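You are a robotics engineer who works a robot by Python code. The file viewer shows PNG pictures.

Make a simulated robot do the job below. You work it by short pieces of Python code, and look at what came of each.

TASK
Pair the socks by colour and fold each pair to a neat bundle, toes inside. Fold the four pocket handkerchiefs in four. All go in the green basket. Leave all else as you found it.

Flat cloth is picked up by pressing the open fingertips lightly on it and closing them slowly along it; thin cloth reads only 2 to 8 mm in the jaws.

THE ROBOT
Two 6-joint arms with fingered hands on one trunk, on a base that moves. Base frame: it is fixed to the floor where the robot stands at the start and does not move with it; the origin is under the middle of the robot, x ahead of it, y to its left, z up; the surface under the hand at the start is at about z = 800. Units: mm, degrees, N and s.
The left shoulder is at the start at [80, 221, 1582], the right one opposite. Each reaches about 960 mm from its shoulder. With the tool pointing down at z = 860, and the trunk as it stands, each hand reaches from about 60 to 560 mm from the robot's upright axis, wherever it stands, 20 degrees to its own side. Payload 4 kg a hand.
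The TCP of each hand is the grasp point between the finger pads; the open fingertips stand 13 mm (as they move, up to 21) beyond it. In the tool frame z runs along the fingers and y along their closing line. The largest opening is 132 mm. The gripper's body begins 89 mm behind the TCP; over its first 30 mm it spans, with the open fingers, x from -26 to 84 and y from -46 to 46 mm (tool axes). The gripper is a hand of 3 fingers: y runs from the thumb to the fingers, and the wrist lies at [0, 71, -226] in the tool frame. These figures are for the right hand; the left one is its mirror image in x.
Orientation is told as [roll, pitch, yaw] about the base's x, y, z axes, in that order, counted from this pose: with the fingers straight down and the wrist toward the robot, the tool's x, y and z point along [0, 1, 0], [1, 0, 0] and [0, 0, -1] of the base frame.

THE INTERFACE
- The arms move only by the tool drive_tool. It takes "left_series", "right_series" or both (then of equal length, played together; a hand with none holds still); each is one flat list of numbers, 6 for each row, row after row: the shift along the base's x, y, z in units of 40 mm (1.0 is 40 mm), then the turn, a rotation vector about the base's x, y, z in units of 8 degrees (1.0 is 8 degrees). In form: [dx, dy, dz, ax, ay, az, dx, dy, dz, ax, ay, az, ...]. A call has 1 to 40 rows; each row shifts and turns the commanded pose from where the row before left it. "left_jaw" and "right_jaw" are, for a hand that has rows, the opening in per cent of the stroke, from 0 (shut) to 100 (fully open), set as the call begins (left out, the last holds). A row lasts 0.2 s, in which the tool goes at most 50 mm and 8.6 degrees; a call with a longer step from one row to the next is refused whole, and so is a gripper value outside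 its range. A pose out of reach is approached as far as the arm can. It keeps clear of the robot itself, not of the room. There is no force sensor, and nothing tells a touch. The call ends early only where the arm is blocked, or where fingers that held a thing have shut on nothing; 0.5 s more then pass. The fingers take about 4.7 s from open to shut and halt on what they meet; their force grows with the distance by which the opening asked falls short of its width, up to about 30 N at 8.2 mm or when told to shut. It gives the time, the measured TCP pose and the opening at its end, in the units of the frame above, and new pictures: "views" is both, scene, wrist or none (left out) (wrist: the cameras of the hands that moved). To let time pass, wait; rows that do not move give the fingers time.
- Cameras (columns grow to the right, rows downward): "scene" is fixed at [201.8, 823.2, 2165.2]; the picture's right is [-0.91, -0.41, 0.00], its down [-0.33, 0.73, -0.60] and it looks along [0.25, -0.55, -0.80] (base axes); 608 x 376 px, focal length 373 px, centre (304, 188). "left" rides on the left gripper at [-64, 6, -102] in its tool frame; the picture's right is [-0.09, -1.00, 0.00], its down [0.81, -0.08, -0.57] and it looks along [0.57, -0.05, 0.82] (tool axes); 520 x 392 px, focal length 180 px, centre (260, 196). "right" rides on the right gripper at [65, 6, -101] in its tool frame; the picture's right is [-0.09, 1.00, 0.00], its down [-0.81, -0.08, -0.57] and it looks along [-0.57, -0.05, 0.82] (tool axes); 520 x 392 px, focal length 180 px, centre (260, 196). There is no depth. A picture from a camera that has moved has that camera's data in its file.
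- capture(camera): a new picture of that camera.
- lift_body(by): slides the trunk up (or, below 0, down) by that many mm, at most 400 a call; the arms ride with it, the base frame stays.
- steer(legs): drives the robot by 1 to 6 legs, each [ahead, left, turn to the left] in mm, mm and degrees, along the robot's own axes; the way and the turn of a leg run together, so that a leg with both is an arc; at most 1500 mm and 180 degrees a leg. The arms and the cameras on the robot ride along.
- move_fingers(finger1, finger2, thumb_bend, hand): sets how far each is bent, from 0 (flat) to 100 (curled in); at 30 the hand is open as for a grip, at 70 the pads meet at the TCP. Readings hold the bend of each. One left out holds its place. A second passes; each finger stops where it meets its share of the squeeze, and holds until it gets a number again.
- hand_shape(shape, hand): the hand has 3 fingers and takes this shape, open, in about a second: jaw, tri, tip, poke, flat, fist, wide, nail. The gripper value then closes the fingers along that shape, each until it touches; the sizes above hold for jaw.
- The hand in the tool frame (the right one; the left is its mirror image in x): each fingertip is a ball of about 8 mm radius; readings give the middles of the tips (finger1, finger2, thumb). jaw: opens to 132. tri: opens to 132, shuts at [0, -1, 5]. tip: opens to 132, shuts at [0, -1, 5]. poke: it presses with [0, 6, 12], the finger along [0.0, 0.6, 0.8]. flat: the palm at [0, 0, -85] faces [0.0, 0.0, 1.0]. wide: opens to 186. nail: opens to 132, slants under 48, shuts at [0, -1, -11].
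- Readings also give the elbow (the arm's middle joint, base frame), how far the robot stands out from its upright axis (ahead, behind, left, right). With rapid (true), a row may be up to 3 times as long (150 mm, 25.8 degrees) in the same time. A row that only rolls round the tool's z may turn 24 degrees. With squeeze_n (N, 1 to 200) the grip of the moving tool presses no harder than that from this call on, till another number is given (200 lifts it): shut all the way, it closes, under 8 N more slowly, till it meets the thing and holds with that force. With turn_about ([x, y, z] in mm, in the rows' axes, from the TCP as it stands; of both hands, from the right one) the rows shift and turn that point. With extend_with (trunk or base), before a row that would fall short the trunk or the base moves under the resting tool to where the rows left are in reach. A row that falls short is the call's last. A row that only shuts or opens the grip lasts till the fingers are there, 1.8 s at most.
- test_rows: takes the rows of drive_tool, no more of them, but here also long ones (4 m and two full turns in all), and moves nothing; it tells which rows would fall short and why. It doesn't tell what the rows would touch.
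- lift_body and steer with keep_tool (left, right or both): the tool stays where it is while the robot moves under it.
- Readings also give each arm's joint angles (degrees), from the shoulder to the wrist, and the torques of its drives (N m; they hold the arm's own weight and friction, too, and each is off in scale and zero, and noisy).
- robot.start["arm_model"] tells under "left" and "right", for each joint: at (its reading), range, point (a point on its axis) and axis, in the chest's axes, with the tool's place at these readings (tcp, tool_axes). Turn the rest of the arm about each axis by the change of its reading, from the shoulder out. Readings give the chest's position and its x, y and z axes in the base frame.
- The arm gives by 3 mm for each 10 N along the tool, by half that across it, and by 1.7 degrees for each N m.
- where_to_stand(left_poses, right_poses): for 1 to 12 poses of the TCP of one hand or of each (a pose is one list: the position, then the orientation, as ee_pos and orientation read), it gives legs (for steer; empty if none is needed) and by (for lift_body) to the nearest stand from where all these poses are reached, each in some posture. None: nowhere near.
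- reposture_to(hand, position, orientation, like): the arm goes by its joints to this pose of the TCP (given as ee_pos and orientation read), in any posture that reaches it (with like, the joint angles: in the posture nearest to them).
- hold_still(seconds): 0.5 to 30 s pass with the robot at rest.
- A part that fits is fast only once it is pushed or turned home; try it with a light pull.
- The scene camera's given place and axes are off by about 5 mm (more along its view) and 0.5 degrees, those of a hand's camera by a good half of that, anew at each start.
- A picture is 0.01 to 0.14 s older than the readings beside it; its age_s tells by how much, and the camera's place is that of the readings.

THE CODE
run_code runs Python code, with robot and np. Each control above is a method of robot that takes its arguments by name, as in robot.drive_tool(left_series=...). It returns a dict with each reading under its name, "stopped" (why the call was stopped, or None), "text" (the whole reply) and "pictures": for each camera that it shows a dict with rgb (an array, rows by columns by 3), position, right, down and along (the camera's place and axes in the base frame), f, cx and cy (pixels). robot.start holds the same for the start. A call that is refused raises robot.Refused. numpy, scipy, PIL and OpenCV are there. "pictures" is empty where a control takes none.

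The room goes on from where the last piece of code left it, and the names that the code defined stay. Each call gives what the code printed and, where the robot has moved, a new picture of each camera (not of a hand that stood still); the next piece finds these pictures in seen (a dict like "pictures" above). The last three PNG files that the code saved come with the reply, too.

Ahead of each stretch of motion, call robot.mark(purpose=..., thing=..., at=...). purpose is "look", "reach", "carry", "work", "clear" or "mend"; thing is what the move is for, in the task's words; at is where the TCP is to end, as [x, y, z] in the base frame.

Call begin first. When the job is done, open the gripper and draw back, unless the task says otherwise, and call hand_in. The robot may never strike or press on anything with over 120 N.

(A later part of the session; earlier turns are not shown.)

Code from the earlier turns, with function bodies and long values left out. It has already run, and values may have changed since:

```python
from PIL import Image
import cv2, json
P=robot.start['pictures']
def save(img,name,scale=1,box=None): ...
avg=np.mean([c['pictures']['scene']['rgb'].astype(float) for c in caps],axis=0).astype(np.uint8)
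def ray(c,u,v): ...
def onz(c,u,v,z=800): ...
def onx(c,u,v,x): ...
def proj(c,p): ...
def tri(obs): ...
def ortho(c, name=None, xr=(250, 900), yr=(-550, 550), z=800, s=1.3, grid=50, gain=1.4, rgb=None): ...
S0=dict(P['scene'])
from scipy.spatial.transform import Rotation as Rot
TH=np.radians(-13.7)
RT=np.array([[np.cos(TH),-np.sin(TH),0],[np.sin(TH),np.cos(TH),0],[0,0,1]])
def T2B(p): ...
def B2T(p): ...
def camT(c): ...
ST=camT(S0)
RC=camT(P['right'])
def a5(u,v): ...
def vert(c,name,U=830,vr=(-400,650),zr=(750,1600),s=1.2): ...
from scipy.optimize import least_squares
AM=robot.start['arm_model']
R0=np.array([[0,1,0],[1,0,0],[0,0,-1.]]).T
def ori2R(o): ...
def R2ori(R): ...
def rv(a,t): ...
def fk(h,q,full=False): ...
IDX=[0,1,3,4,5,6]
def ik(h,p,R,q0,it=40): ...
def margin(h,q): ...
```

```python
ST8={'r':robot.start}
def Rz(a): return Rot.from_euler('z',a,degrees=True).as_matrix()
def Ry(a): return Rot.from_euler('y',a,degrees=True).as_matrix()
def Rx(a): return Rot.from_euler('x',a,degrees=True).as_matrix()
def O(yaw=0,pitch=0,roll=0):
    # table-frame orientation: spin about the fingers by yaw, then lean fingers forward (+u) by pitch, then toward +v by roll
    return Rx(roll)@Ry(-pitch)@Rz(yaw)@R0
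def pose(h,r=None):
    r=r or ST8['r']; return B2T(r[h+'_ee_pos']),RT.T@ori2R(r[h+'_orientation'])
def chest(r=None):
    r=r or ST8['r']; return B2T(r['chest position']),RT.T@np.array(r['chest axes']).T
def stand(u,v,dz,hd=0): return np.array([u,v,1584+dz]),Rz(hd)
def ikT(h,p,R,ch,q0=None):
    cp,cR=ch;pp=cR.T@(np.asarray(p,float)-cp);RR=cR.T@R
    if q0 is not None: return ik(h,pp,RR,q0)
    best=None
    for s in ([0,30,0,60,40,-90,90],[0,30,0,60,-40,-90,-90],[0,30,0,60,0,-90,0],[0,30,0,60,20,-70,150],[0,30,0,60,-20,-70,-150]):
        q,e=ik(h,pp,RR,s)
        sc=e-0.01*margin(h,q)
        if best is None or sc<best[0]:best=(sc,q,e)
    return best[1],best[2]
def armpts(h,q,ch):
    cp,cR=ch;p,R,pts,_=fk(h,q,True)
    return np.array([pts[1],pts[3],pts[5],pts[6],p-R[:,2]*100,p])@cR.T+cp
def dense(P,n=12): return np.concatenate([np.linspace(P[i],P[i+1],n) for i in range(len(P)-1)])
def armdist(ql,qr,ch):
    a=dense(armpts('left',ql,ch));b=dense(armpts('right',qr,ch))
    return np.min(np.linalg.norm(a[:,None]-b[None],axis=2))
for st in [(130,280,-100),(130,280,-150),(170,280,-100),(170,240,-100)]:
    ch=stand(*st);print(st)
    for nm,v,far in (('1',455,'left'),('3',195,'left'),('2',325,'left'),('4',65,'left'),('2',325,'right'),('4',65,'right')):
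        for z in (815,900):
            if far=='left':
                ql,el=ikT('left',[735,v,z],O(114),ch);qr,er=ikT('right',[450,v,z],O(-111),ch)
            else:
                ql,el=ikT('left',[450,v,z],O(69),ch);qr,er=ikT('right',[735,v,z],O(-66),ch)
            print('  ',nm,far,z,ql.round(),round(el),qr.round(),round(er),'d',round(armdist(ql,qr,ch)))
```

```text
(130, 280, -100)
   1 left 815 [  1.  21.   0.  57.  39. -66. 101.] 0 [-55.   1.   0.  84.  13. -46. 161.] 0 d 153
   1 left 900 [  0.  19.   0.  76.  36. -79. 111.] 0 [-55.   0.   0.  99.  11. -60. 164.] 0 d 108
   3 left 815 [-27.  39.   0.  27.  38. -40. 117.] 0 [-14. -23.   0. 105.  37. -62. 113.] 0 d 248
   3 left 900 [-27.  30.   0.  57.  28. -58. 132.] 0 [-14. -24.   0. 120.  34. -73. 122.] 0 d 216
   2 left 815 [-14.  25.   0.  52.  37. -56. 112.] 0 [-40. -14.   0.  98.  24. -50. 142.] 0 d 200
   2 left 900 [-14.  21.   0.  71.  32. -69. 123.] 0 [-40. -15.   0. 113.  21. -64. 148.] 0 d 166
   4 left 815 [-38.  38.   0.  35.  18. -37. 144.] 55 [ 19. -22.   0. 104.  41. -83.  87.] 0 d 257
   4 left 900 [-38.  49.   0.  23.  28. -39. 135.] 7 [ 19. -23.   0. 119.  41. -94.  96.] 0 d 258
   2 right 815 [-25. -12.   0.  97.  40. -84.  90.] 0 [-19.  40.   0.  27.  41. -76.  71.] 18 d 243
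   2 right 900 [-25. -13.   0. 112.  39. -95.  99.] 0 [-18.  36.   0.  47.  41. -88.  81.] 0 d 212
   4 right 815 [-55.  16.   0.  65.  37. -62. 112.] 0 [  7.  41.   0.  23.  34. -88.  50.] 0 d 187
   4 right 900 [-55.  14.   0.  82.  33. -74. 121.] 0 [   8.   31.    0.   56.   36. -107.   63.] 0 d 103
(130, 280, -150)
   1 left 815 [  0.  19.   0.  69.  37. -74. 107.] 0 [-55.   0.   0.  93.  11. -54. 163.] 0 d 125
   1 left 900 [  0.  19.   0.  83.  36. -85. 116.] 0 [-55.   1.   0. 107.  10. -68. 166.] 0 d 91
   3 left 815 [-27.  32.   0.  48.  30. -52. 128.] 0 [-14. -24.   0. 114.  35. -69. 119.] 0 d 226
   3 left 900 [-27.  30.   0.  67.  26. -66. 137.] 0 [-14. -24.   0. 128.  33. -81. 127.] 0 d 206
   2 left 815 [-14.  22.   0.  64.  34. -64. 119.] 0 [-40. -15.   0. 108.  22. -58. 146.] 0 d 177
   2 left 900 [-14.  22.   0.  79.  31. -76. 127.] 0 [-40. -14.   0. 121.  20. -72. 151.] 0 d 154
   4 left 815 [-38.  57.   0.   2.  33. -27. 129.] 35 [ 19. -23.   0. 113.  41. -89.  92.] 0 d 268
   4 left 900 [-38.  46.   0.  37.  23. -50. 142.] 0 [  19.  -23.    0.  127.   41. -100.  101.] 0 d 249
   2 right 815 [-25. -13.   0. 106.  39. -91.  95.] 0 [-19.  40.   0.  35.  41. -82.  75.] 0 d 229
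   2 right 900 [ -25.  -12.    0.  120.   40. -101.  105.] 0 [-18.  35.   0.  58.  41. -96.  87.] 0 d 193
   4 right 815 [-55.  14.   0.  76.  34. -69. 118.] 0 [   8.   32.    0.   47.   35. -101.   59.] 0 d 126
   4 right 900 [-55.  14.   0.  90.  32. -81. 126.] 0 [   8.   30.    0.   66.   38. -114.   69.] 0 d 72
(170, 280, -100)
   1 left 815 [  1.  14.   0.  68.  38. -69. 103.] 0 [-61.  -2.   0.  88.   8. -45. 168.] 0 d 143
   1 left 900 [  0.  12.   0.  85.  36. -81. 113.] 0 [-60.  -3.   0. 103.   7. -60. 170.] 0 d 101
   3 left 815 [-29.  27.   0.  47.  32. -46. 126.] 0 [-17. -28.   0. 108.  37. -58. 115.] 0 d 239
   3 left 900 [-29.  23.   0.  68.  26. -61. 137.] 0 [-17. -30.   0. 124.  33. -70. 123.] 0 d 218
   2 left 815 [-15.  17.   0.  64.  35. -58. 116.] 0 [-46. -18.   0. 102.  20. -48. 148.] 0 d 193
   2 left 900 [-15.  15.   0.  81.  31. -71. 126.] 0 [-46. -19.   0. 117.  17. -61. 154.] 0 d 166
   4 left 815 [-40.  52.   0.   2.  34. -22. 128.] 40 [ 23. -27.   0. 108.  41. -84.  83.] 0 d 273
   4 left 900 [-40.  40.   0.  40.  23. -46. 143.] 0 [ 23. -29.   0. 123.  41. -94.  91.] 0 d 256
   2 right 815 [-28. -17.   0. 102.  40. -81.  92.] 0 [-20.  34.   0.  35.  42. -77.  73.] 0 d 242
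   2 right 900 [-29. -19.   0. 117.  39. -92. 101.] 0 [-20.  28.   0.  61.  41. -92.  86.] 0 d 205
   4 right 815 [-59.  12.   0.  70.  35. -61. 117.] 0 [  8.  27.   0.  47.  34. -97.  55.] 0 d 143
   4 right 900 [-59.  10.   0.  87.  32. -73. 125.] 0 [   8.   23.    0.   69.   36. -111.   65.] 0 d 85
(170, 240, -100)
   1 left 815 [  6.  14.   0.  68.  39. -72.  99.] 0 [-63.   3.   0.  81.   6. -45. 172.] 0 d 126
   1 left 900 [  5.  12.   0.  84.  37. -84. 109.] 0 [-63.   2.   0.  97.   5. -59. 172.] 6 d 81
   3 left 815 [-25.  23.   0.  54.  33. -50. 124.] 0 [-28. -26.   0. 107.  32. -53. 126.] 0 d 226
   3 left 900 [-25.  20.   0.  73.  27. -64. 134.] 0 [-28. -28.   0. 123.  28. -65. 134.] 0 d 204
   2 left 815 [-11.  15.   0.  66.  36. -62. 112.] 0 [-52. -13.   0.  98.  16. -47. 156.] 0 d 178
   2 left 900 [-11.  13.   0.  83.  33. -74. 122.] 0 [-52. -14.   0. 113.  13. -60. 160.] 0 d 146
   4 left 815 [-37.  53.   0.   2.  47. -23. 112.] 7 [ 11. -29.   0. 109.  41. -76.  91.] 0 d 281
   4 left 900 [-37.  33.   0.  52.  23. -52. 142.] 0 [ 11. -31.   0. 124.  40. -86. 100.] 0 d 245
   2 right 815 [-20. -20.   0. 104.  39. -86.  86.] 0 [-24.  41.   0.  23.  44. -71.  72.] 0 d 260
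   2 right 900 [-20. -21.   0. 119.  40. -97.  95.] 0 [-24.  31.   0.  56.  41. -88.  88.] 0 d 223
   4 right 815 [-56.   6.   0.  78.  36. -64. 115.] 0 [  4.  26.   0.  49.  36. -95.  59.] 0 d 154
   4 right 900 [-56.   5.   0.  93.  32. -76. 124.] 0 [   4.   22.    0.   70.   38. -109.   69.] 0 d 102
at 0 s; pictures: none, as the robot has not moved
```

```python
LC=camT(P['left'])
save(P['left']['rgb'],'a.png',5,(180,0,330,80))
save(avg,'b.png',8,(255,285,335,365))
print(onz(LC,251,37,0),onz(ST,290.5,343,0))
res=[]
for u,v,hd in [(100,320,0),(100,320,-10),(100,360,-10),(150,240,0),(200,230,0),(200,230,15),(150,230,20),(200,200,25),(100,280,15)]:
  for dz in (-50,-120,-190):
    ch=stand(u,v,dz,hd)
    for far in ('left','right'):
        out=[]
        for vv in (450,190,320,60):
            E=0;D=1e9;M=1e9
            for z in (815,875):
                if far=='left':
                    ql,el=ikT('left',[725,vv,z],O(114),ch);qr,er=ikT('right',[455,vv,z],O(-111),ch)
                else:
                    ql,el=ikT('left',[455,vv,z],O(69),ch);qr,er=ikT('right',[725,vv,z],O(-66),ch)
                E=max(E,el,er);D=min(D,armdist(ql,qr,ch));M=min(M,margin('left',ql),margin('right',qr))
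            out.append(f'{int(D)}/{int(M)}' if E<1 else '-')
        print(u,v,hd,dz,far,out)
```

```text
[386.10686067 518.57466376   0.        ] [401.05913866 454.89845424   0.        ]
100 320 0 -50 left ['165/21', '-', '-', '-']
100 320 0 -50 right ['-', '-', '-', '-']
100 320 0 -120 left ['131/17', '-', '182/34', '-']
100 320 0 -120 right ['-', '144/15', '-', '-']
100 320 0 -190 left ['110/13', '211/20', '165/24', '-']
100 320 0 -190 right ['-', '107/5', '166/14', '-']
100 320 -10 -50 left ['149/25', '-', '195/35', '-']
100 320 -10 -50 right ['-', '-', '-', '-']
100 320 -10 -120 left ['117/20', '219/34', '174/36', '-']
100 320 -10 -120 right ['-', '-', '-', '-']
100 320 -10 -190 left ['99/16', '207/24', '159/29', '-']
100 320 -10 -190 right ['-', '127/10', '-', '87/5']
100 360 -10 -50 left ['163/29', '-', '209/26', '-']
100 360 -10 -50 right ['-', '-', '-', '-']
100 360 -10 -120 left ['136/24', '231/21', '189/37', '-']
100 360 -10 -120 right ['-', '-', '-', '-']
100 360 -10 -190 left ['118/20', '219/20', '175/27', '-']
100 360 -10 -190 right ['-', '112/8', '163/17', '-']
150 240 0 -50 left ['123/4', '216/24', '172/20', '-']
150 240 0 -50 right ['-', '-', '-', '-']
150 240 0 -120 left ['88/2', '199/27', '147/16', '-']
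150 240 0 -120 right ['-', '161/16', '216/17', '105/7']
150 240 0 -190 left ['67/1', '186/16', '131/13', '227/14']
150 240 0 -190 right ['-', '139/7', '199/8', '-']
200 230 0 -50 left ['-', '213/36', '164/9', '-']
200 230 0 -50 right ['-', '189/24', '-', '133/14']
200 230 0 -120 left ['-', '199/23', '143/6', '237/21']
200 230 0 -120 right ['-', '161/14', '219/20', '95/4']
200 230 0 -190 left ['-', '187/11', '127/4', '228/9']
200 230 0 -190 right ['-', '143/5', '207/11', '-']
200 230 15 -50 left ['-', '-', '174/0', '-']
200 230 15 -50 right ['-', '173/20', '231/25', '109/9']
200 230 15 -120 left ['-', '199/19', '-', '-']
200 230 15 -120 right ['259/0', '147/10', '213/17', '73/0']
200 230 15 -190 left ['-', '186/7', '-', '227/7']
200 230 15 -190 right ['-', '130/2', '202/8', '-']
150 230 20 -50 left ['-', '-', '-', '-']
150 230 20 -50 right ['-', '170/20', '226/23', '113/11']
150 230 20 -120 left ['-', '-', '158/9', '-']
150 230 20 -120 right ['253/0', '140/10', '204/14', '75/1']
150 230 20 -190 left ['-', '186/9', '136/7', '-']
150 230 20 -190 right ['-', '122/2', '192/5', '-']
200 200 25 -50 left ['-', '-', '-', '-']
200 200 25 -50 right ['268/6', '176/20', '235/20', '107/9']
200 200 25 -120 left ['93/2', '190/18', '-', '-']
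200 200 25 -120 right ['-', '152/11', '220/11', '-']
200 200 25 -190 left ['63/0', '174/6', '-', '218/5']
200 200 25 -190 right ['-', '135/2', '209/2', '-']
100 280 15 -50 left ['-', '-', '-', '-']
100 280 15 -50 right ['-', '-', '-', '-']
100 280 15 -120 left ['142/8', '-', '-', '-']
100 280 15 -120 right ['-', '131/11', '189/18', '81/4']
100 280 15 -190 left ['108/6', '-', '159/19', '-']
100 280 15 -190 right ['-', '105/2', '170/9', '-']
at 0 s; pictures: a.png, b.png
```

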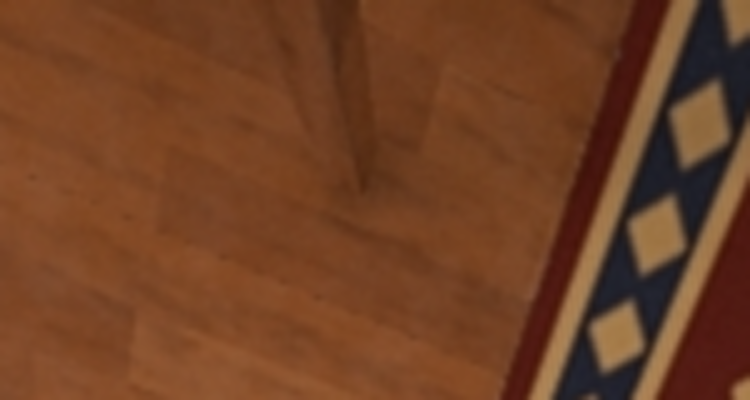

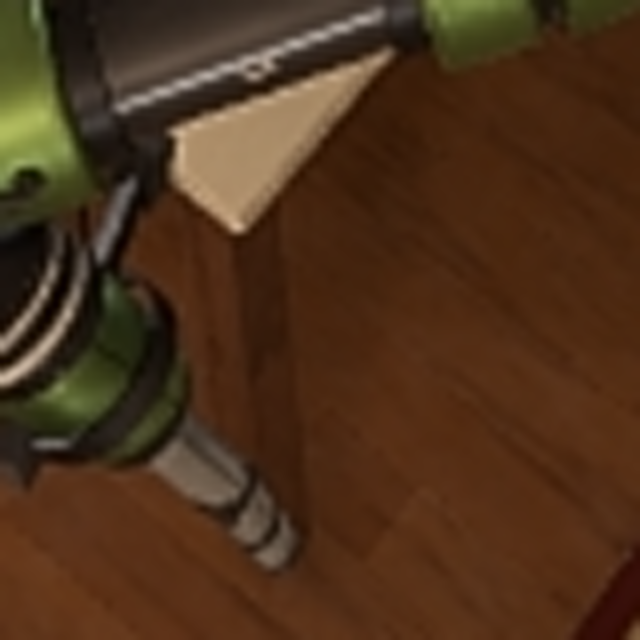

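```python
from scipy.spatial.transform import Slerp
from scipy.interpolate import PchipInterpolator
CMD={h:pose(h) for h in ('left','right')}
def sync(hs=('left','right')):
    for h in hs: CMD[h]=pose(h)
def path_rows(way,v=40,w=7.5,n=None,ease=True,smooth=True):
    # way: {hand:[(p,R),...]} all of the same length; table frame
    hs=list(way);K=len(way[hs[0]])
    Ps={};Rs={}
    for h in hs:
        ps=[CMD[h][0]];rs=[CMD[h][1]]
        for p,R in way[h]:
            ps.append(ps[-1] if p is None else np.asarray(p,float));rs.append(rs[-1] if R is None else R)
        Ps[h]=np.array(ps);Rs[h]=Rot.from_matrix(np.array(rs))
    seg=np.array([max(max(np.linalg.norm(Ps[h][k+1]-Ps[h][k])/v,np.degrees((Rs[h][k+1]*Rs[h][k].inv()).magnitude())/w) for h in hs) for k in range(K)])+1e-3
    T=np.r_[0,np.cumsum(seg)]
    N=n or max(1,int(np.ceil(T[-1]))+(1 if ease and T[-1]>2 else 0))
    while True:
        wt=np.ones(N)
        if ease and N>=4: wt[0]=wt[-1]=0.5
        t=np.r_[0,np.cumsum(wt)]/wt.sum()*T[-1];t[-1]=T[-1]
        rows={};poses={};ok=True
        for h in hs:
            pp=PchipInterpolator(T,Ps[h],axis=0)(t) if (smooth and K>1) else np.stack([np.interp(t,T,Ps[h][:,i]) for i in range(3)],1)
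            rr=Slerp(T,Rs[h])(t)
            dp=T2B(np.diff(pp,axis=0));dr=T2B(np.degrees((rr[1:]*rr[:-1].inv()).as_rotvec()))
            if np.linalg.norm(dp,axis=1).max()>49.5 or np.linalg.norm(dr,axis=1).max()>8.5: ok=False
            rows[h]=np.c_[dp/40,dr/8];poses[h]=list(zip(pp[1:],rr[1:].as_matrix()))
        if ok: return rows,poses
        N+=1
def status(r=None):
    r=r or ST8['r']
    print('t',r.get('time_s'),'stopped',r.get('stopped'))
    for h in ('left','right'):
        p,R=pose(h,r)
        print(' ',h,p.round(1),'err',(p-CMD[h][0]).round(1),'rot err',round(np.degrees(Rot.from_matrix(R@CMD[h][1].T).magnitude()),1),'w',r[h+'_gripper_width'],'bend',r[h+'_bend'],'q',np.round(r[h+'_joint angles']).astype(int).tolist())
def check(poses,ch=None,verbose=True,q0=None):
    ch=ch or chest();q=q0 or {h:np.array(ST8['r'][h+'_joint angles'],float) for h in ('left','right')}
    q=dict(q)
    n=len(next(iter(poses.values())));E={h:0 for h in poses};M={h:999 for h in poses};D=1e9
    for i in range(n):
        for h in poses:
            q[h],e=ikT(h,*poses[h][i],ch,q[h]);E[h]=max(E[h],e);M[h]=min(M[h],margin(h,q[h]))
        D=min(D,armdist(q['left'],q['right'],ch))
    if verbose: print('check rows',n,'err',{h:round(E[h],1) for h in E},'margin',{h:round(M[h]) for h in M},'armdist',round(D),{h:q[h].round().astype(int).tolist() for h in poses})
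    return q
def go(L=None,R=None,lj=None,rj=None,v=40,w=7.5,n=None,test=False,views=None,hold=0,ease=True,smooth=True,quiet=False,**kw):
    way={}
    if L is not None: way['left']=L
    if R is not None: way['right']=R
    rows,poses=path_rows(way,v,w,n,ease,smooth)
    if hold:
        for h in rows: rows[h]=np.r_[rows[h],np.zeros((hold,6))]
    N=len(next(iter(rows.values())))
    if test:
        check(poses)
        r=robot.test_rows(**{h+'_series':rows[h][:40].ravel().tolist() for h in rows});print(r['text']);return poses
    for a in range(0,N,40):
        args={h+'_series':rows[h][a:a+40].ravel().tolist() for h in rows}
        if lj is not None: args['left_jaw']=lj
        if rj is not None: args['right_jaw']=rj
        if views: args['views']=views
        r=robot.drive_tool(**args,**kw);ST8['r']=r
        if r['stopped']: break
    for h in rows: CMD[h]=poses[h][-1]
    if not quiet or r['stopped']: status(r)
    if r['stopped']: print(r['text'])
    return r
def mark(purpose,thing,at): robot.mark(purpose=purpose,thing=thing,at=[float(round(x)) for x in T2B(at)])
def rob():
    x,y,hd=ST8['r']['robot x, y, heading'];p=B2T([x,y,0]);return p[0],p[1],hd+13.7
def steer_to(u,v,hd,**kw):
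    u0,v0,h0=rob();d=Rz(-h0)@np.array([u-u0,v-v0,0]);a=np.radians(hd-h0)
    if abs(a)>1e-3:
        V=np.array([[np.sin(a),-(1-np.cos(a))],[1-np.cos(a),np.sin(a)]])/a
        d[:2]=np.linalg.solve(V,d[:2])
    r=robot.steer(legs=[[float(d[0]),float(d[1]),float(hd-h0)]],**kw);ST8['r']=r;sync();print('robot',np.round(rob(),1));status(r)
    if r['stopped']:print(r['text'])
    return r
def lift(by,**kw):
    r=robot.lift_body(by=by,**kw);ST8['r']=r;sync();status(r);return r
def pj(mm): return float(np.clip(mm/132*100,0,100))
def cam(name,k=1):
    cs=[robot.capture(camera=name)['pictures'][name] for i in range(k)]
    c=camT(cs[-1]);c['rgb']=np.mean([x['rgb'].astype(float) for x in cs],axis=0).astype(np.uint8);return c
def body(p,yaw,**k): return B2T(p),Rz(13.7)@O(yaw,**k)
Lw=[body([560,60,1060],114)];Rw=[body([370,-30,1060],-111)]
go(Lw,Rw,test=True);
```

```text
check rows 17 err {'left': np.float64(118.8), 'right': np.float64(73.1)} margin {'left': 0, 'right': 0} armdist 209 {'left': [-12, 13, 0, 93, 32, -82, 128], 'right': [-25, -12, 0, 122, 27, -79, 138]}
left hand would fall short: row 1, 2, 3, 4, 5, 6, 7, 8, 9, 10, 11, 12, 13, 14, 15, 16, 17 (row 1: joint 5 at its end (1 is at the shoulder); short by 11.0 mm and 2.0 degrees; another posture of the arm reaches the last pose; with extend_with the robot looks for a place from which the rows are in reach)
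right hand would fall short: row 1, 2, 3, 4, 5, 6, 7, 8, 9, 10, 11, 12, 13, 14, 15, 16, 17 (row 1: joint 5 at its end (1 is at the shoulder); short by 10.0 mm and 3.0 degrees; another posture of the arm reaches the last pose; with extend_with the robot looks for a place from which the rows are in reach)
left fingertips at the last pose, as now bent (base frame): [[540.0, 134.0, 1054.0], [519.0, 124.0, 1053.0], [590.0, -7.0, 1054.0]]
right fingertips at the last pose, as now bent (base frame): [[353.0, -102.0, 1056.0], [331.0, -93.0, 1056.0], [396.0, 42.0, 1056.0]]
at 0 s; pictures: scene
```

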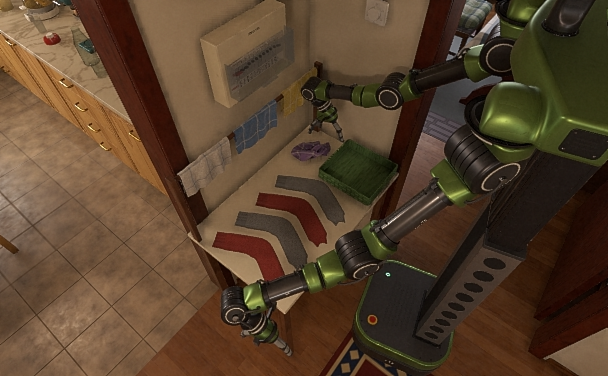

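```python
def jway(h,p,R,k=6,q1=None,bulge=None):
    ch=chest();q0=np.array(ST8['r'][h+'_joint angles'],float)
    q,e=ikT(h,p,R,ch,q1)
    assert e<1,(q,e)
    out=[]
    for s in np.linspace(0,1,k+1)[1:-1]:
        qq=q0+(q-q0)*s
        if bulge is not None: qq=qq+np.array(bulge)*np.sin(np.pi*s)
        pp,RR=fk(h,qq);out.append((ch[1]@pp+ch[0],ch[1]@RR))
    return out+[(np.asarray(p,float),R)]
Lw=jway('left',*body([560,80,1060],114));Rw=jway('right',*body([370,-30,1060],-111))
print([a[0].round() for a in Lw],[a[0].round() for a in Rw])
go(Lw,Rw,test=True);
```

```text
[array([378., 677., 984.]), array([ 456.,  636., 1000.]), array([ 508.,  566., 1016.]), array([ 537.,  470., 1027.]), array([ 543.,  349., 1038.]), array([ 525.,  210., 1060.])] [array([665., -98., 972.]), array([645., -65., 971.]), array([600., -34., 979.]), array([535.,  -4., 994.]), array([ 456.,   27., 1018.]), array([ 367.,   58., 1060.])]
check rows 20 err {'left': np.float64(0.0), 'right': np.float64(0.3)} margin {'left': 1, 'right': 1} armdist 220 {'left': [-10, 13, 0, 94, 33, -83, 126], 'right': [-25, -12, 0, 122, 27, -79, 138]}
every row is in reach
left fingertips at the last pose, as now bent (base frame): [[540.0, 154.0, 1053.0], [518.0, 145.0, 1053.0], [590.0, 13.0, 1054.0]]
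right fingertips at the last pose, as now bent (base frame): [[353.0, -102.0, 1056.0], [330.0, -94.0, 1056.0], [395.0, 41.0, 1057.0]]
at 0 s; pictures: scene
```

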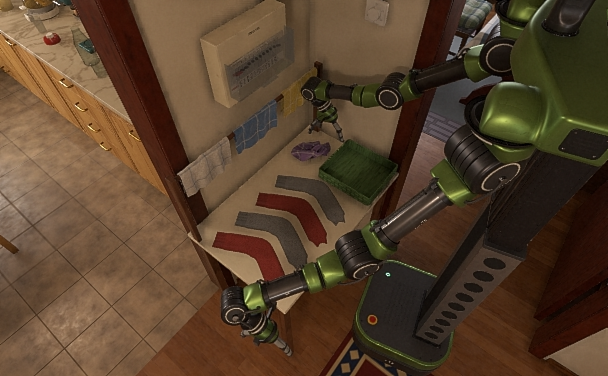

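```python
mark('reach','left red sock',Lw[-1][0])
r=go(Lw,Rw,lj=pj(50),rj=pj(50))
print(r['text'])
```

```text
t 5.4 stopped None
  left [ 524.3  212.2 1058.8] err [-0.9  1.8 -1.2] rot err 0.2 w 49.8 bend [55.0, 55.0, 55.0] q [-7, 12, 0, 94, 34, -84, 124]
  right [ 364.7   58.6 1060.6] err [-1.9  0.2  0.6] rot err 0.4 w 50.2 bend [55.0, 55.0, 55.0] q [-29, -11, 0, 121, 24, -79, 142]
time_s: 5.4
left_ee_pos: [559.6, 82.0, 1058.8]
left_orientation: [0.0, -0.2, 114.0]
left_gripper_width: 49.8
left_shape: jaw
left_bend: [55.0, 55.0, 55.0]
left_fingertips: [[-12.8, 33.0, 4.9], [12.4, 33.3, 4.9], [0.0, -33.9, 3.9]]
left_joint angles: [-7.4, 11.8, 0.0, 94.4, 34.1, -83.6, 124.5]
left_joint torques: [-0.85, 12.02, 0.11, 7.81, 0.4, 0.19, 0.03]
left_elbow: [193.0, 206.0, 1223.0]
right_ee_pos: [368.2, -29.4, 1060.6]
right_orientation: [-0.2, -0.3, -111.2]
right_gripper_width: 50.2
right_shape: jaw
right_bend: [55.0, 55.0, 55.0]
right_fingertips: [[11.5, 33.3, 4.4], [-12.5, 33.2, 5.7], [-0.3, -33.9, 3.7]]
right_joint angles: [-28.7, -11.3, 0.0, 121.0, 24.3, -78.9, 141.8]
right_joint torques: [-0.3, 4.42, 0.03, 5.52, 0.21, 0.36, 0.01]
right_elbow: [48.0, -238.0, 1207.0]
left joints allow a turn about the tool's z of: [50.0, -40.0]
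right joints allow a turn about the tool's z of: [20.0, -60.0]
trunk travel left (down, up): [-834.0, 6.0]
robot x, y, heading: [0.6, 1.7, -0.1]
stands out: [640.0, 290.0, 290.0, 340.0]
chest position: [2.6, -20.9, 1583.7]
chest axes: [[1.0, 0.0001, -0.0016], [-0.0001, 0.9999, 0.0132], [0.0016, -0.0132, 0.9999]]
at 5 s; pictures: scene, right, left
```

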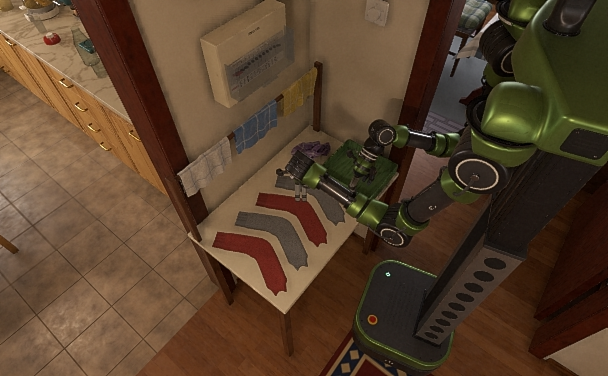

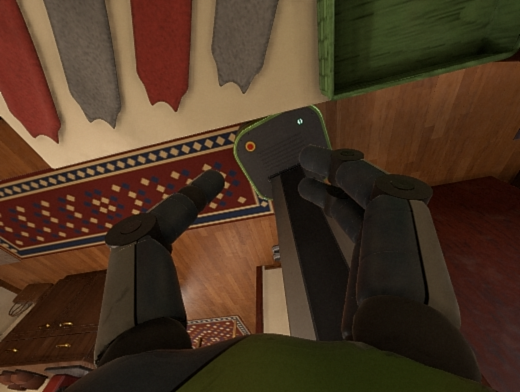

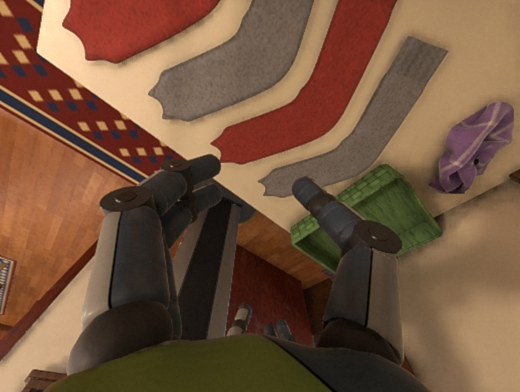

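```python
S1=cam('scene',8);L1=cam('left',3);R1=cam('right',3)
save(L1['rgb'],'a.png',2.5);save(R1['rgb'],'b.png',2.5);save(S1['rgb'],'c.png',5,(160,50,420,310))
```

```text
at 5 s; pictures: a.png, b.png, c.png
```

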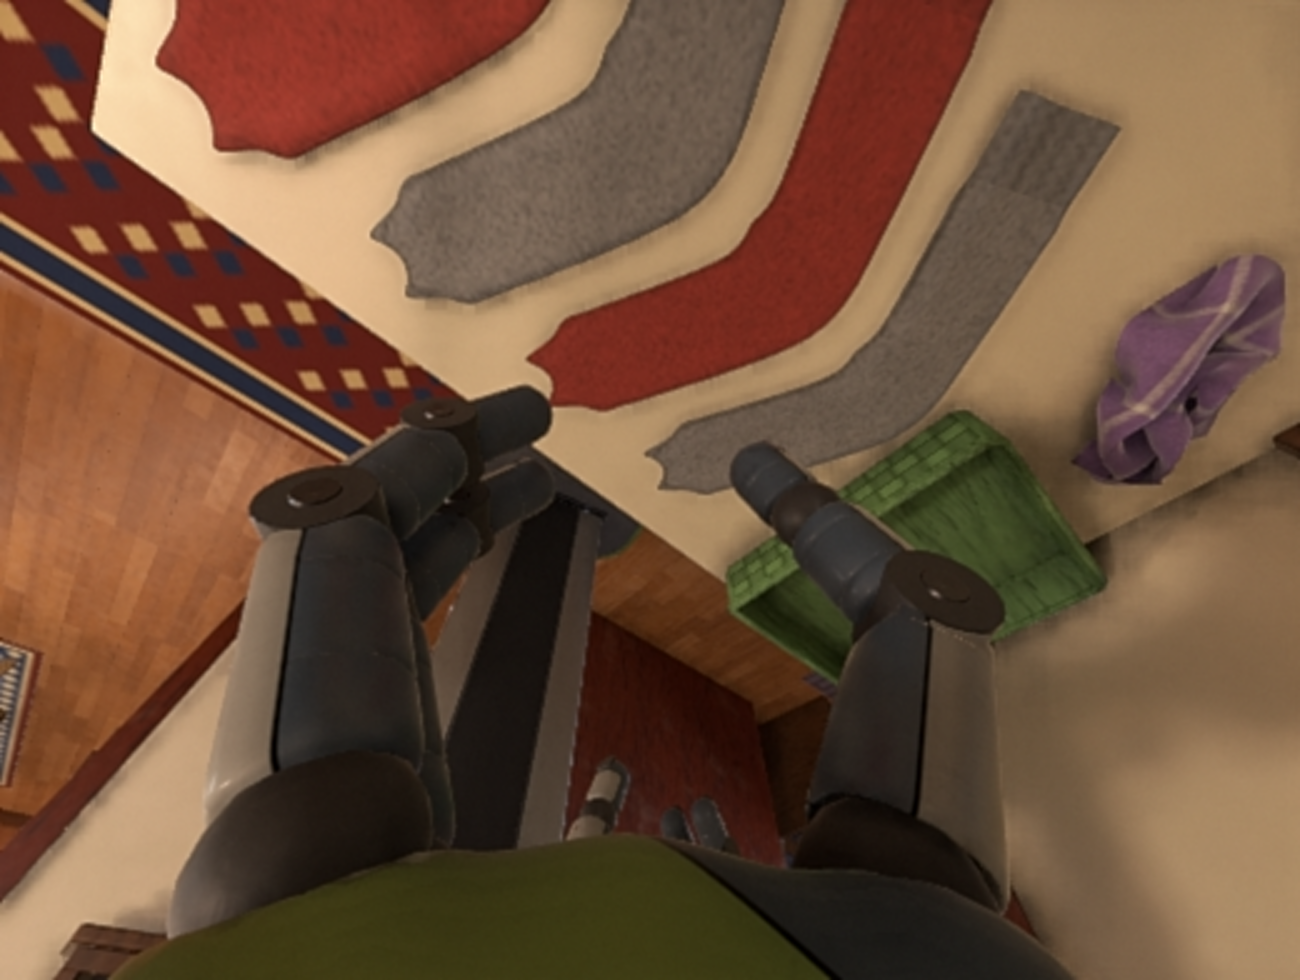

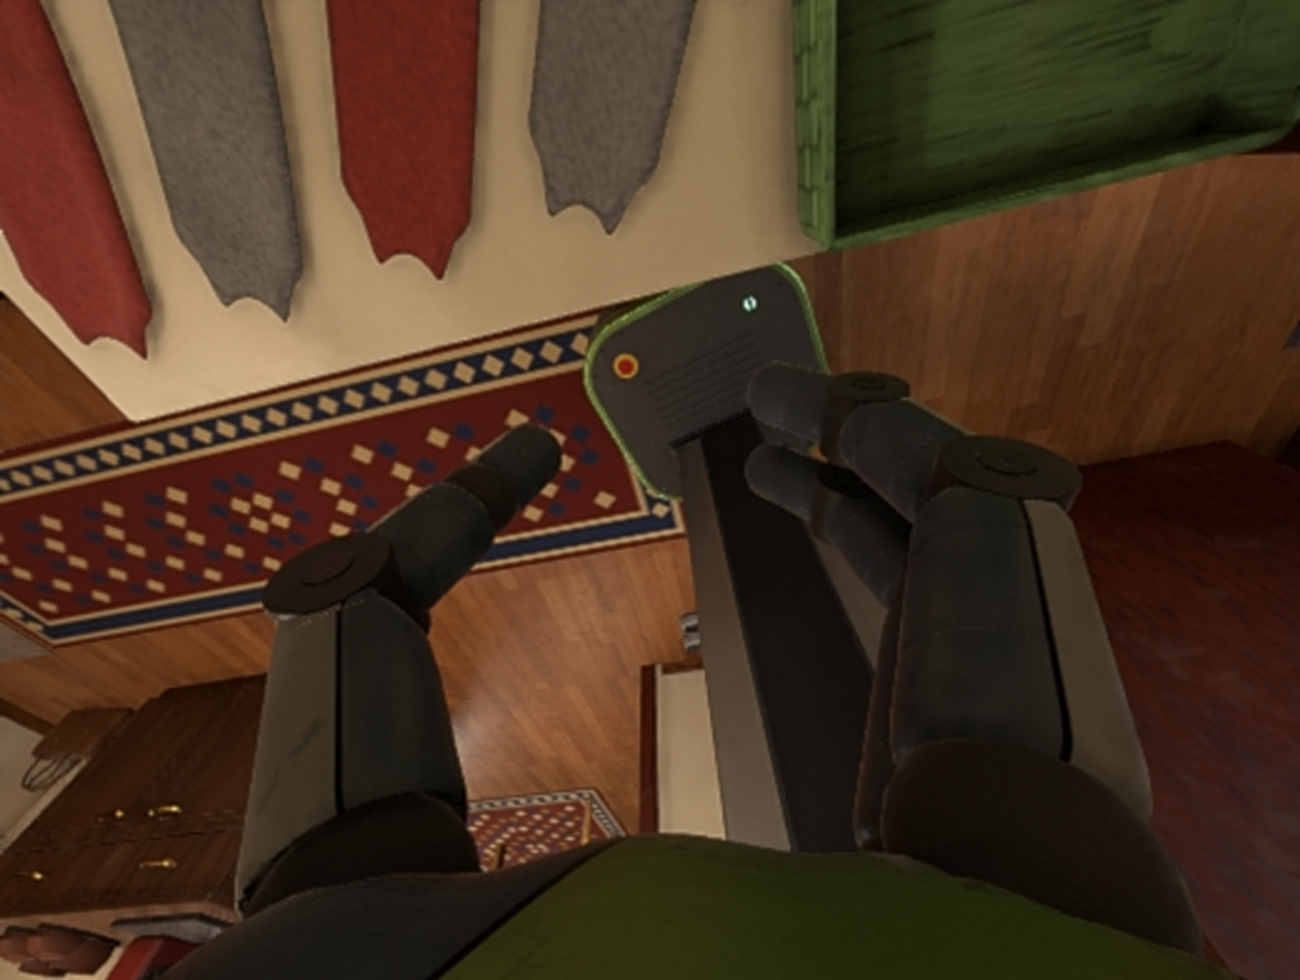

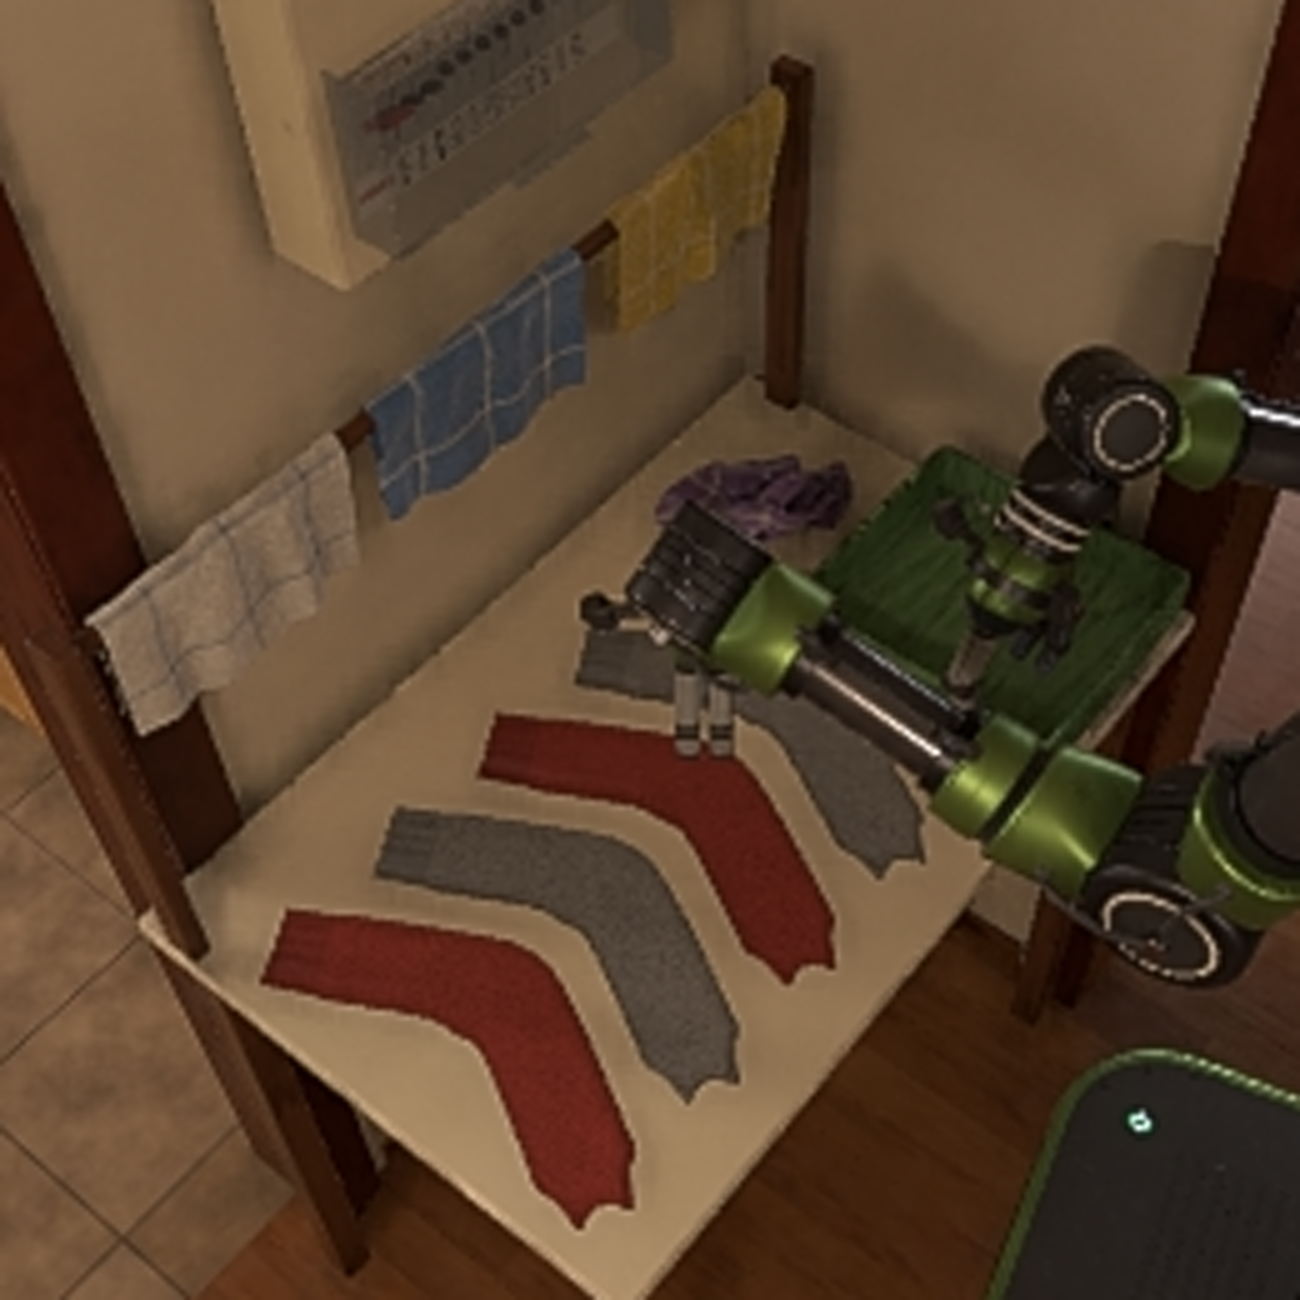

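```python
F={'1a':((157,61),(84,344),(580,1229)),'1b':((216,149),(146,359),(632,1207)),
   '2a':((371,235),(225,307),(688,1103)),'2b':((407,296),(285,322),(739,1083)),
   '3a':((527,357),(381,263),(787,984)),'3b':((553,405),(441,280),(834,968)),
   '4a':((645,453),(551,216),(880,878)),'4b':((659,489),(611,234),(924,861)),
   'FL':((91,129),(133,421),None)}
PT={}
for k,(l,r_,s) in F.items():
    p,e=tri([(L1,l[0]/2.5,l[1]/2.5),(R1,r_[0]/2.5,r_[1]/2.5)]);PT[k]=p
    print(k,p.round(1),np.round(e,1),'L',onz(L1,l[0]/2.5,l[1]/2.5,803).round(),'R',onz(R1,r_[0]/2.5,r_[1]/2.5,803).round(),'S',None if s is None else onz(S1,*a5(*s),803).round())
print('cuff4',onz(L1,1023/2.5,90/2.5,803),onz(S1,*a5(576,682),803),onz(L1,1120/2.5,127/2.5,803),onz(S1,*a5(590,626),803))
print('purple corner',tri([(L1,1073/2.5,461/2.5),(RC,666/2.5,362/2.5)]))
ortho(L1,'a.png',xr=(280,920),yr=(-380,600),z=803,s=1.3,gain=1.1)
ortho(R1,'b.png',xr=(280,920),yr=(-380,600),z=803,s=1.3,gain=1.1)
```

```text
1a [417.6 498.2 809.1] [1.7 1.7] L [413. 504. 803.] R [419. 504. 803.] S [402. 503. 803.]
1b [396.7 462.  809.2] [2.2 2.2] L [391. 467. 803.] R [398. 467. 803.] S [382. 466. 803.]
2a [416.4 372.3 808. ] [2.1 2.1] L [412. 375. 803.] R [418. 375. 803.] S [401. 374. 803.]
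2b [396.7 336.3 808.1] [2.4 2.4] L [392. 339. 803.] R [398. 338. 803.] S [380. 336. 803.]
3a [416.5 246.  802. ] [2.7 2.7] L [414. 247. 803.] R [419. 244. 803.] S [402. 242. 803.]
3b [397.6 207.1 805.4] [1.7 1.7] L [395. 208. 803.] R [399. 207. 803.] S [381. 207. 803.]
4a [416.5 116.4 803. ] [3.1 3.1] L [414. 118. 803.] R [419. 114. 803.] S [400. 113. 803.]
4b [396.9  79.4 803.6] [3.5 3.5] L [394.  81. 803.] R [400.  77. 803.] S [380.  76. 803.]
FL [353.5 522.7 806.4] [2. 2.] L [349. 527. 803.] R [354. 525. 803.] S None
cuff4 [751.15624651 122.97000038 803.        ] [740.00852499 112.31833836 803.        ] [784.84638718  61.6727398  803.        ] [772.54336975  54.05820972 803.        ]
purple corner (array([ 679.81286119, -175.56953909,  802.78319839]), [np.float64(2.152718724531126), np.float64(2.152718724531008)])
at 5 s; pictures: a.png, b.png
```

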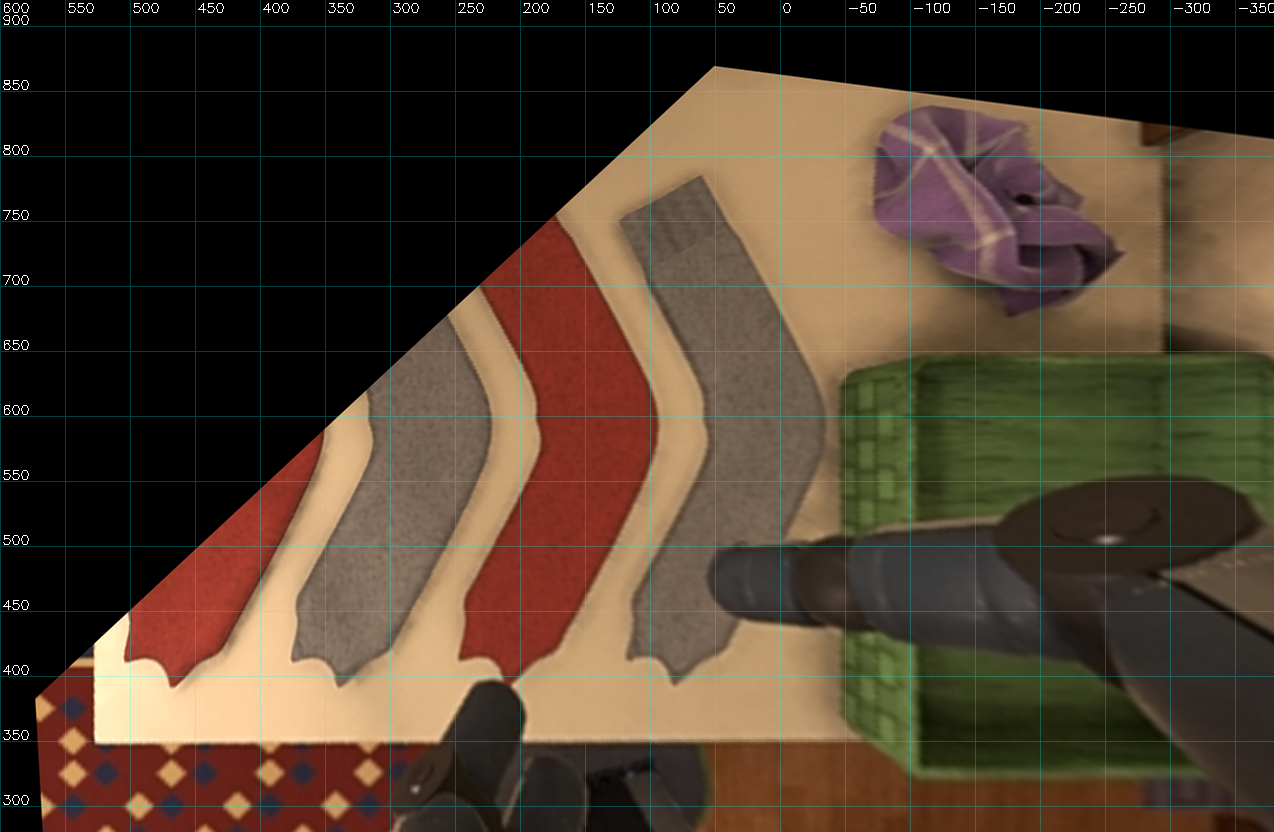

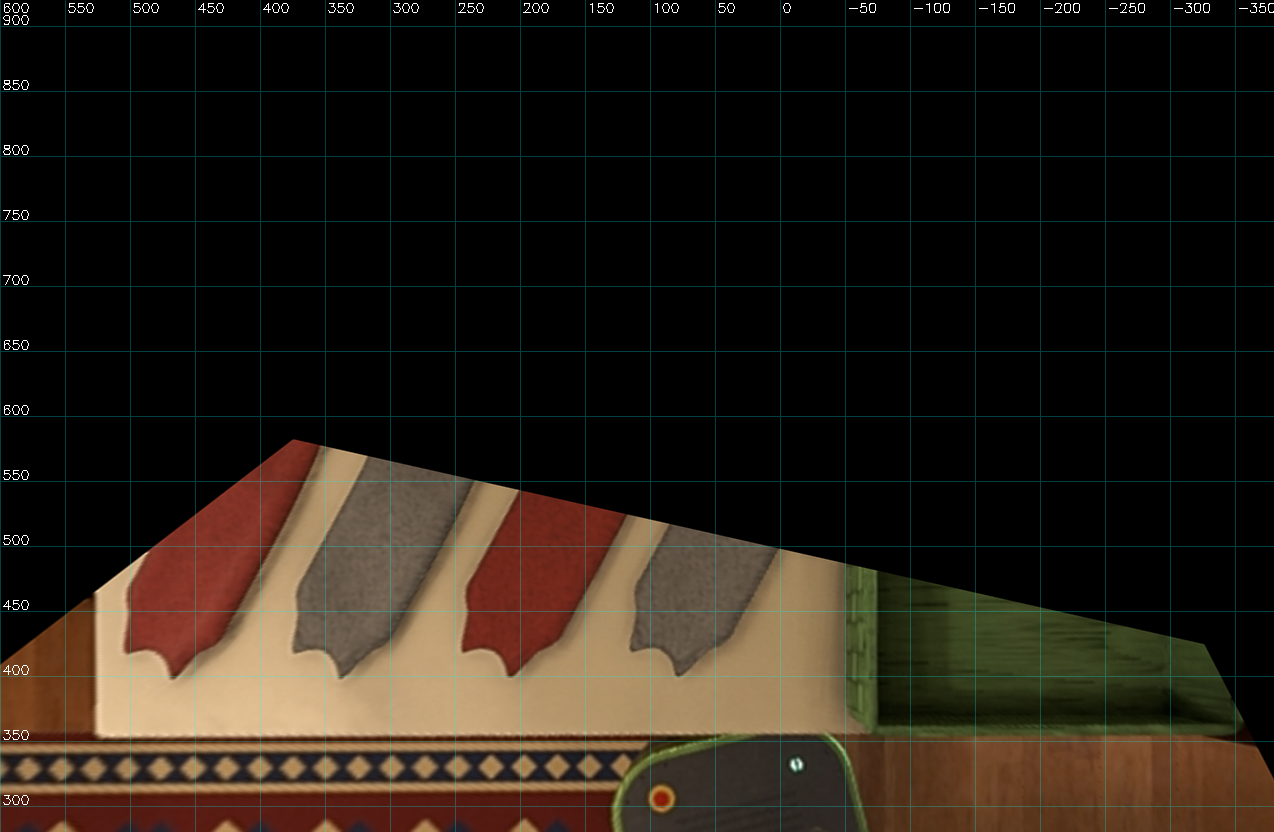

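```python
# scene camera correction
obs=[(F[k][2],np.r_[PT[k][:2]+(np.array([-1,4]) if k[0] in '12' else 0),803]) for k in F if F[k][2]]+[((576,682),[752,121,803]),((590,626),[786,60,803]),((790,407),[814,-290,801])]
def corr(c,x):
    d=dict(c);Rr=Rot.from_rotvec(x[:3]*0.01).as_matrix()
    for k in ('right','down','along'): d[k]=Rr@c[k]
    d['position']=c['position']+x[3:]*5;return d
def f(x):
    c=corr(S1,x);return np.r_[np.concatenate([(proj(c,p)[0]-np.array(a5(*s)))/0.4 for s,p in obs]),x]
SX=least_squares(f,np.zeros(6)).x;print(SX,np.abs(f(SX)).max())
_cam=cam
def cam(name,k=1):
    c=_cam(name,k);return corr(c,SX) if name=='scene' else c
S1c=corr(S1,SX)
ortho(S1c,'a.png',xr=(280,920),yr=(-380,600),z=803,s=1.3,gain=1.3)
mark('reach','left red sock',[655,520,930])
steer_to(95,440,0)
lift(-130);
```

```text
[ 0.192867   -0.37256011  0.60541674  1.61011633 -0.98652012 -1.29114137] 2.039718908869972
robot [ 87.3 414.1   1.3]
t 12.9 stopped stopped in leg 1: the robot was blocked (the scanner: something stands in the base's way); the commanded pose is now the measured one
  left [ 642.2  509.2 1058.8] err [0. 0. 0.] rot err 0.0 w 49.8 bend [55.0, 55.0, 55.0] q [-10, 10, 0, 98, 32, -84, 127]
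  right [ 454.3  392.6 1062.8] err [0. 0. 0.] rot err 0.0 w 50.2 bend [55.0, 55.0, 55.0] q [-27, -15, 0, 125, 25, -79, 140]
time_s: 12.9
left_ee_pos: [744.5, 342.6, 1058.8]
left_orientation: [0.0, -0.1, 101.5]
left_gripper_width: 49.8
left_shape: jaw
left_bend: [55.0, 55.0, 55.0]
left_fingertips: [[-12.8, 33.0, 4.9], [12.4, 33.3, 4.9], [0.0, -33.9, 3.9]]
left_joint angles: [-9.6, 9.8, 0.0, 98.5, 32.4, -83.9, 126.9]
left_joint torques: [-1.26, 12.02, 0.19, 7.86, 0.4, 0.21, 0.08]
left_elbow: [399.0, 541.0, 1219.0]
right_ee_pos: [534.4, 273.8, 1062.8]
right_orientation: [-0.2, -0.3, -123.6]
right_gripper_width: 50.2
right_shape: jaw
right_bend: [55.0, 55.0, 55.0]
right_fingertips: [[11.5, 33.3, 4.4], [-12.5, 33.2, 5.7], [-0.3, -33.9, 3.7]]
right_joint angles: [-27.4, -14.6, 0.0, 124.8, 25.3, -78.9, 140.4]
right_joint torques: [0.46, 3.94, -0.04, 5.84, 0.26, 0.2, -0.01]
right_elbow: [154.0, 133.0, 1210.0]
trunk travel left (down, up): [-834.0, 6.0]
robot x, y, heading: [182.9, 381.6, -12.4]
stands out: [640.0, 290.0, 300.0, 320.0]
chest position: [203.3, 376.4, 1583.7]
chest axes: [[0.9764, -0.2155, -0.0152], [0.2155, 0.9765, -0.0004], [0.0149, -0.0029, 0.9999]]
stopped in leg 1: the robot was blocked (the scanner: something stands in the base's way); the commanded pose is now the measured one
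t 15.0 stopped None
  left [641.8 509.5 930.2] err [0. 0. 0.] rot err 0.0 w 49.8 bend [55.0, 55.0, 55.0] q [-10, 10, 0, 98, 32, -84, 127]
  right [454.5 392.2 933.6] err [0. 0. 0.] rot err 0.0 w 50.2 bend [55.0, 55.0, 55.0] q [-27, -14, 0, 125, 25, -79, 140]
at 15 s; pictures: scene, right, left, a.png
```

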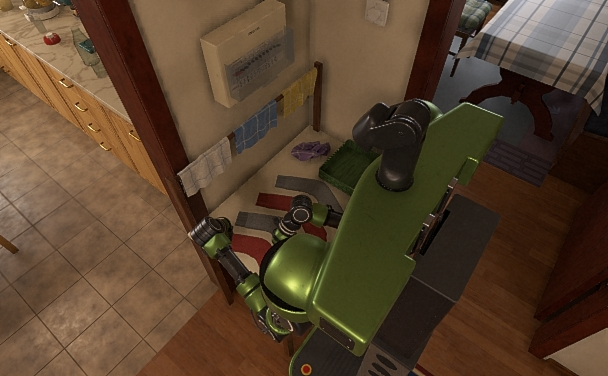

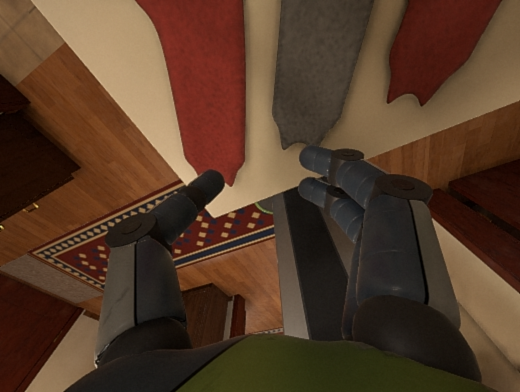

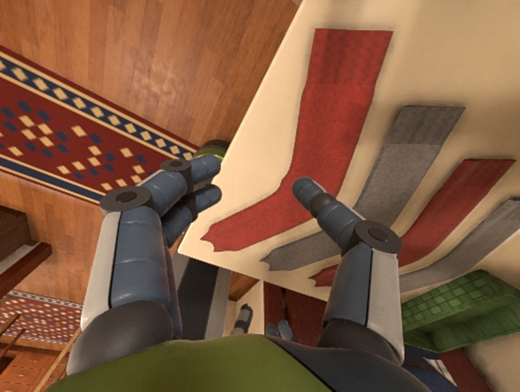

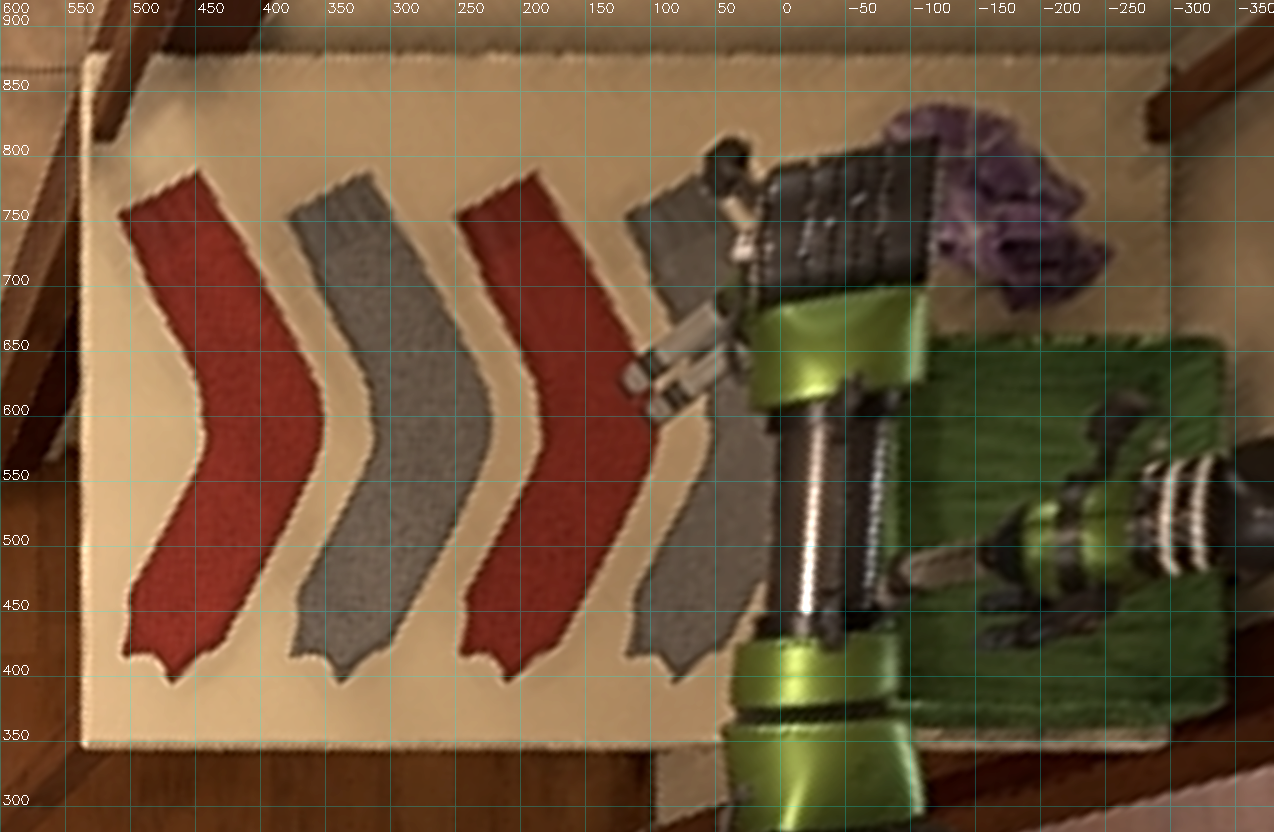

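```python
L2=cam('left',3);R2=cam('right',3)
ortho(L2,'a.png',xr=(330,830),yr=(50,560),z=803,s=2,gain=1.1)
ortho(R2,'b.png',xr=(330,830),yr=(50,560),z=803,s=2,gain=1.1)
```

```text
at 15 s; pictures: a.png, b.png
```

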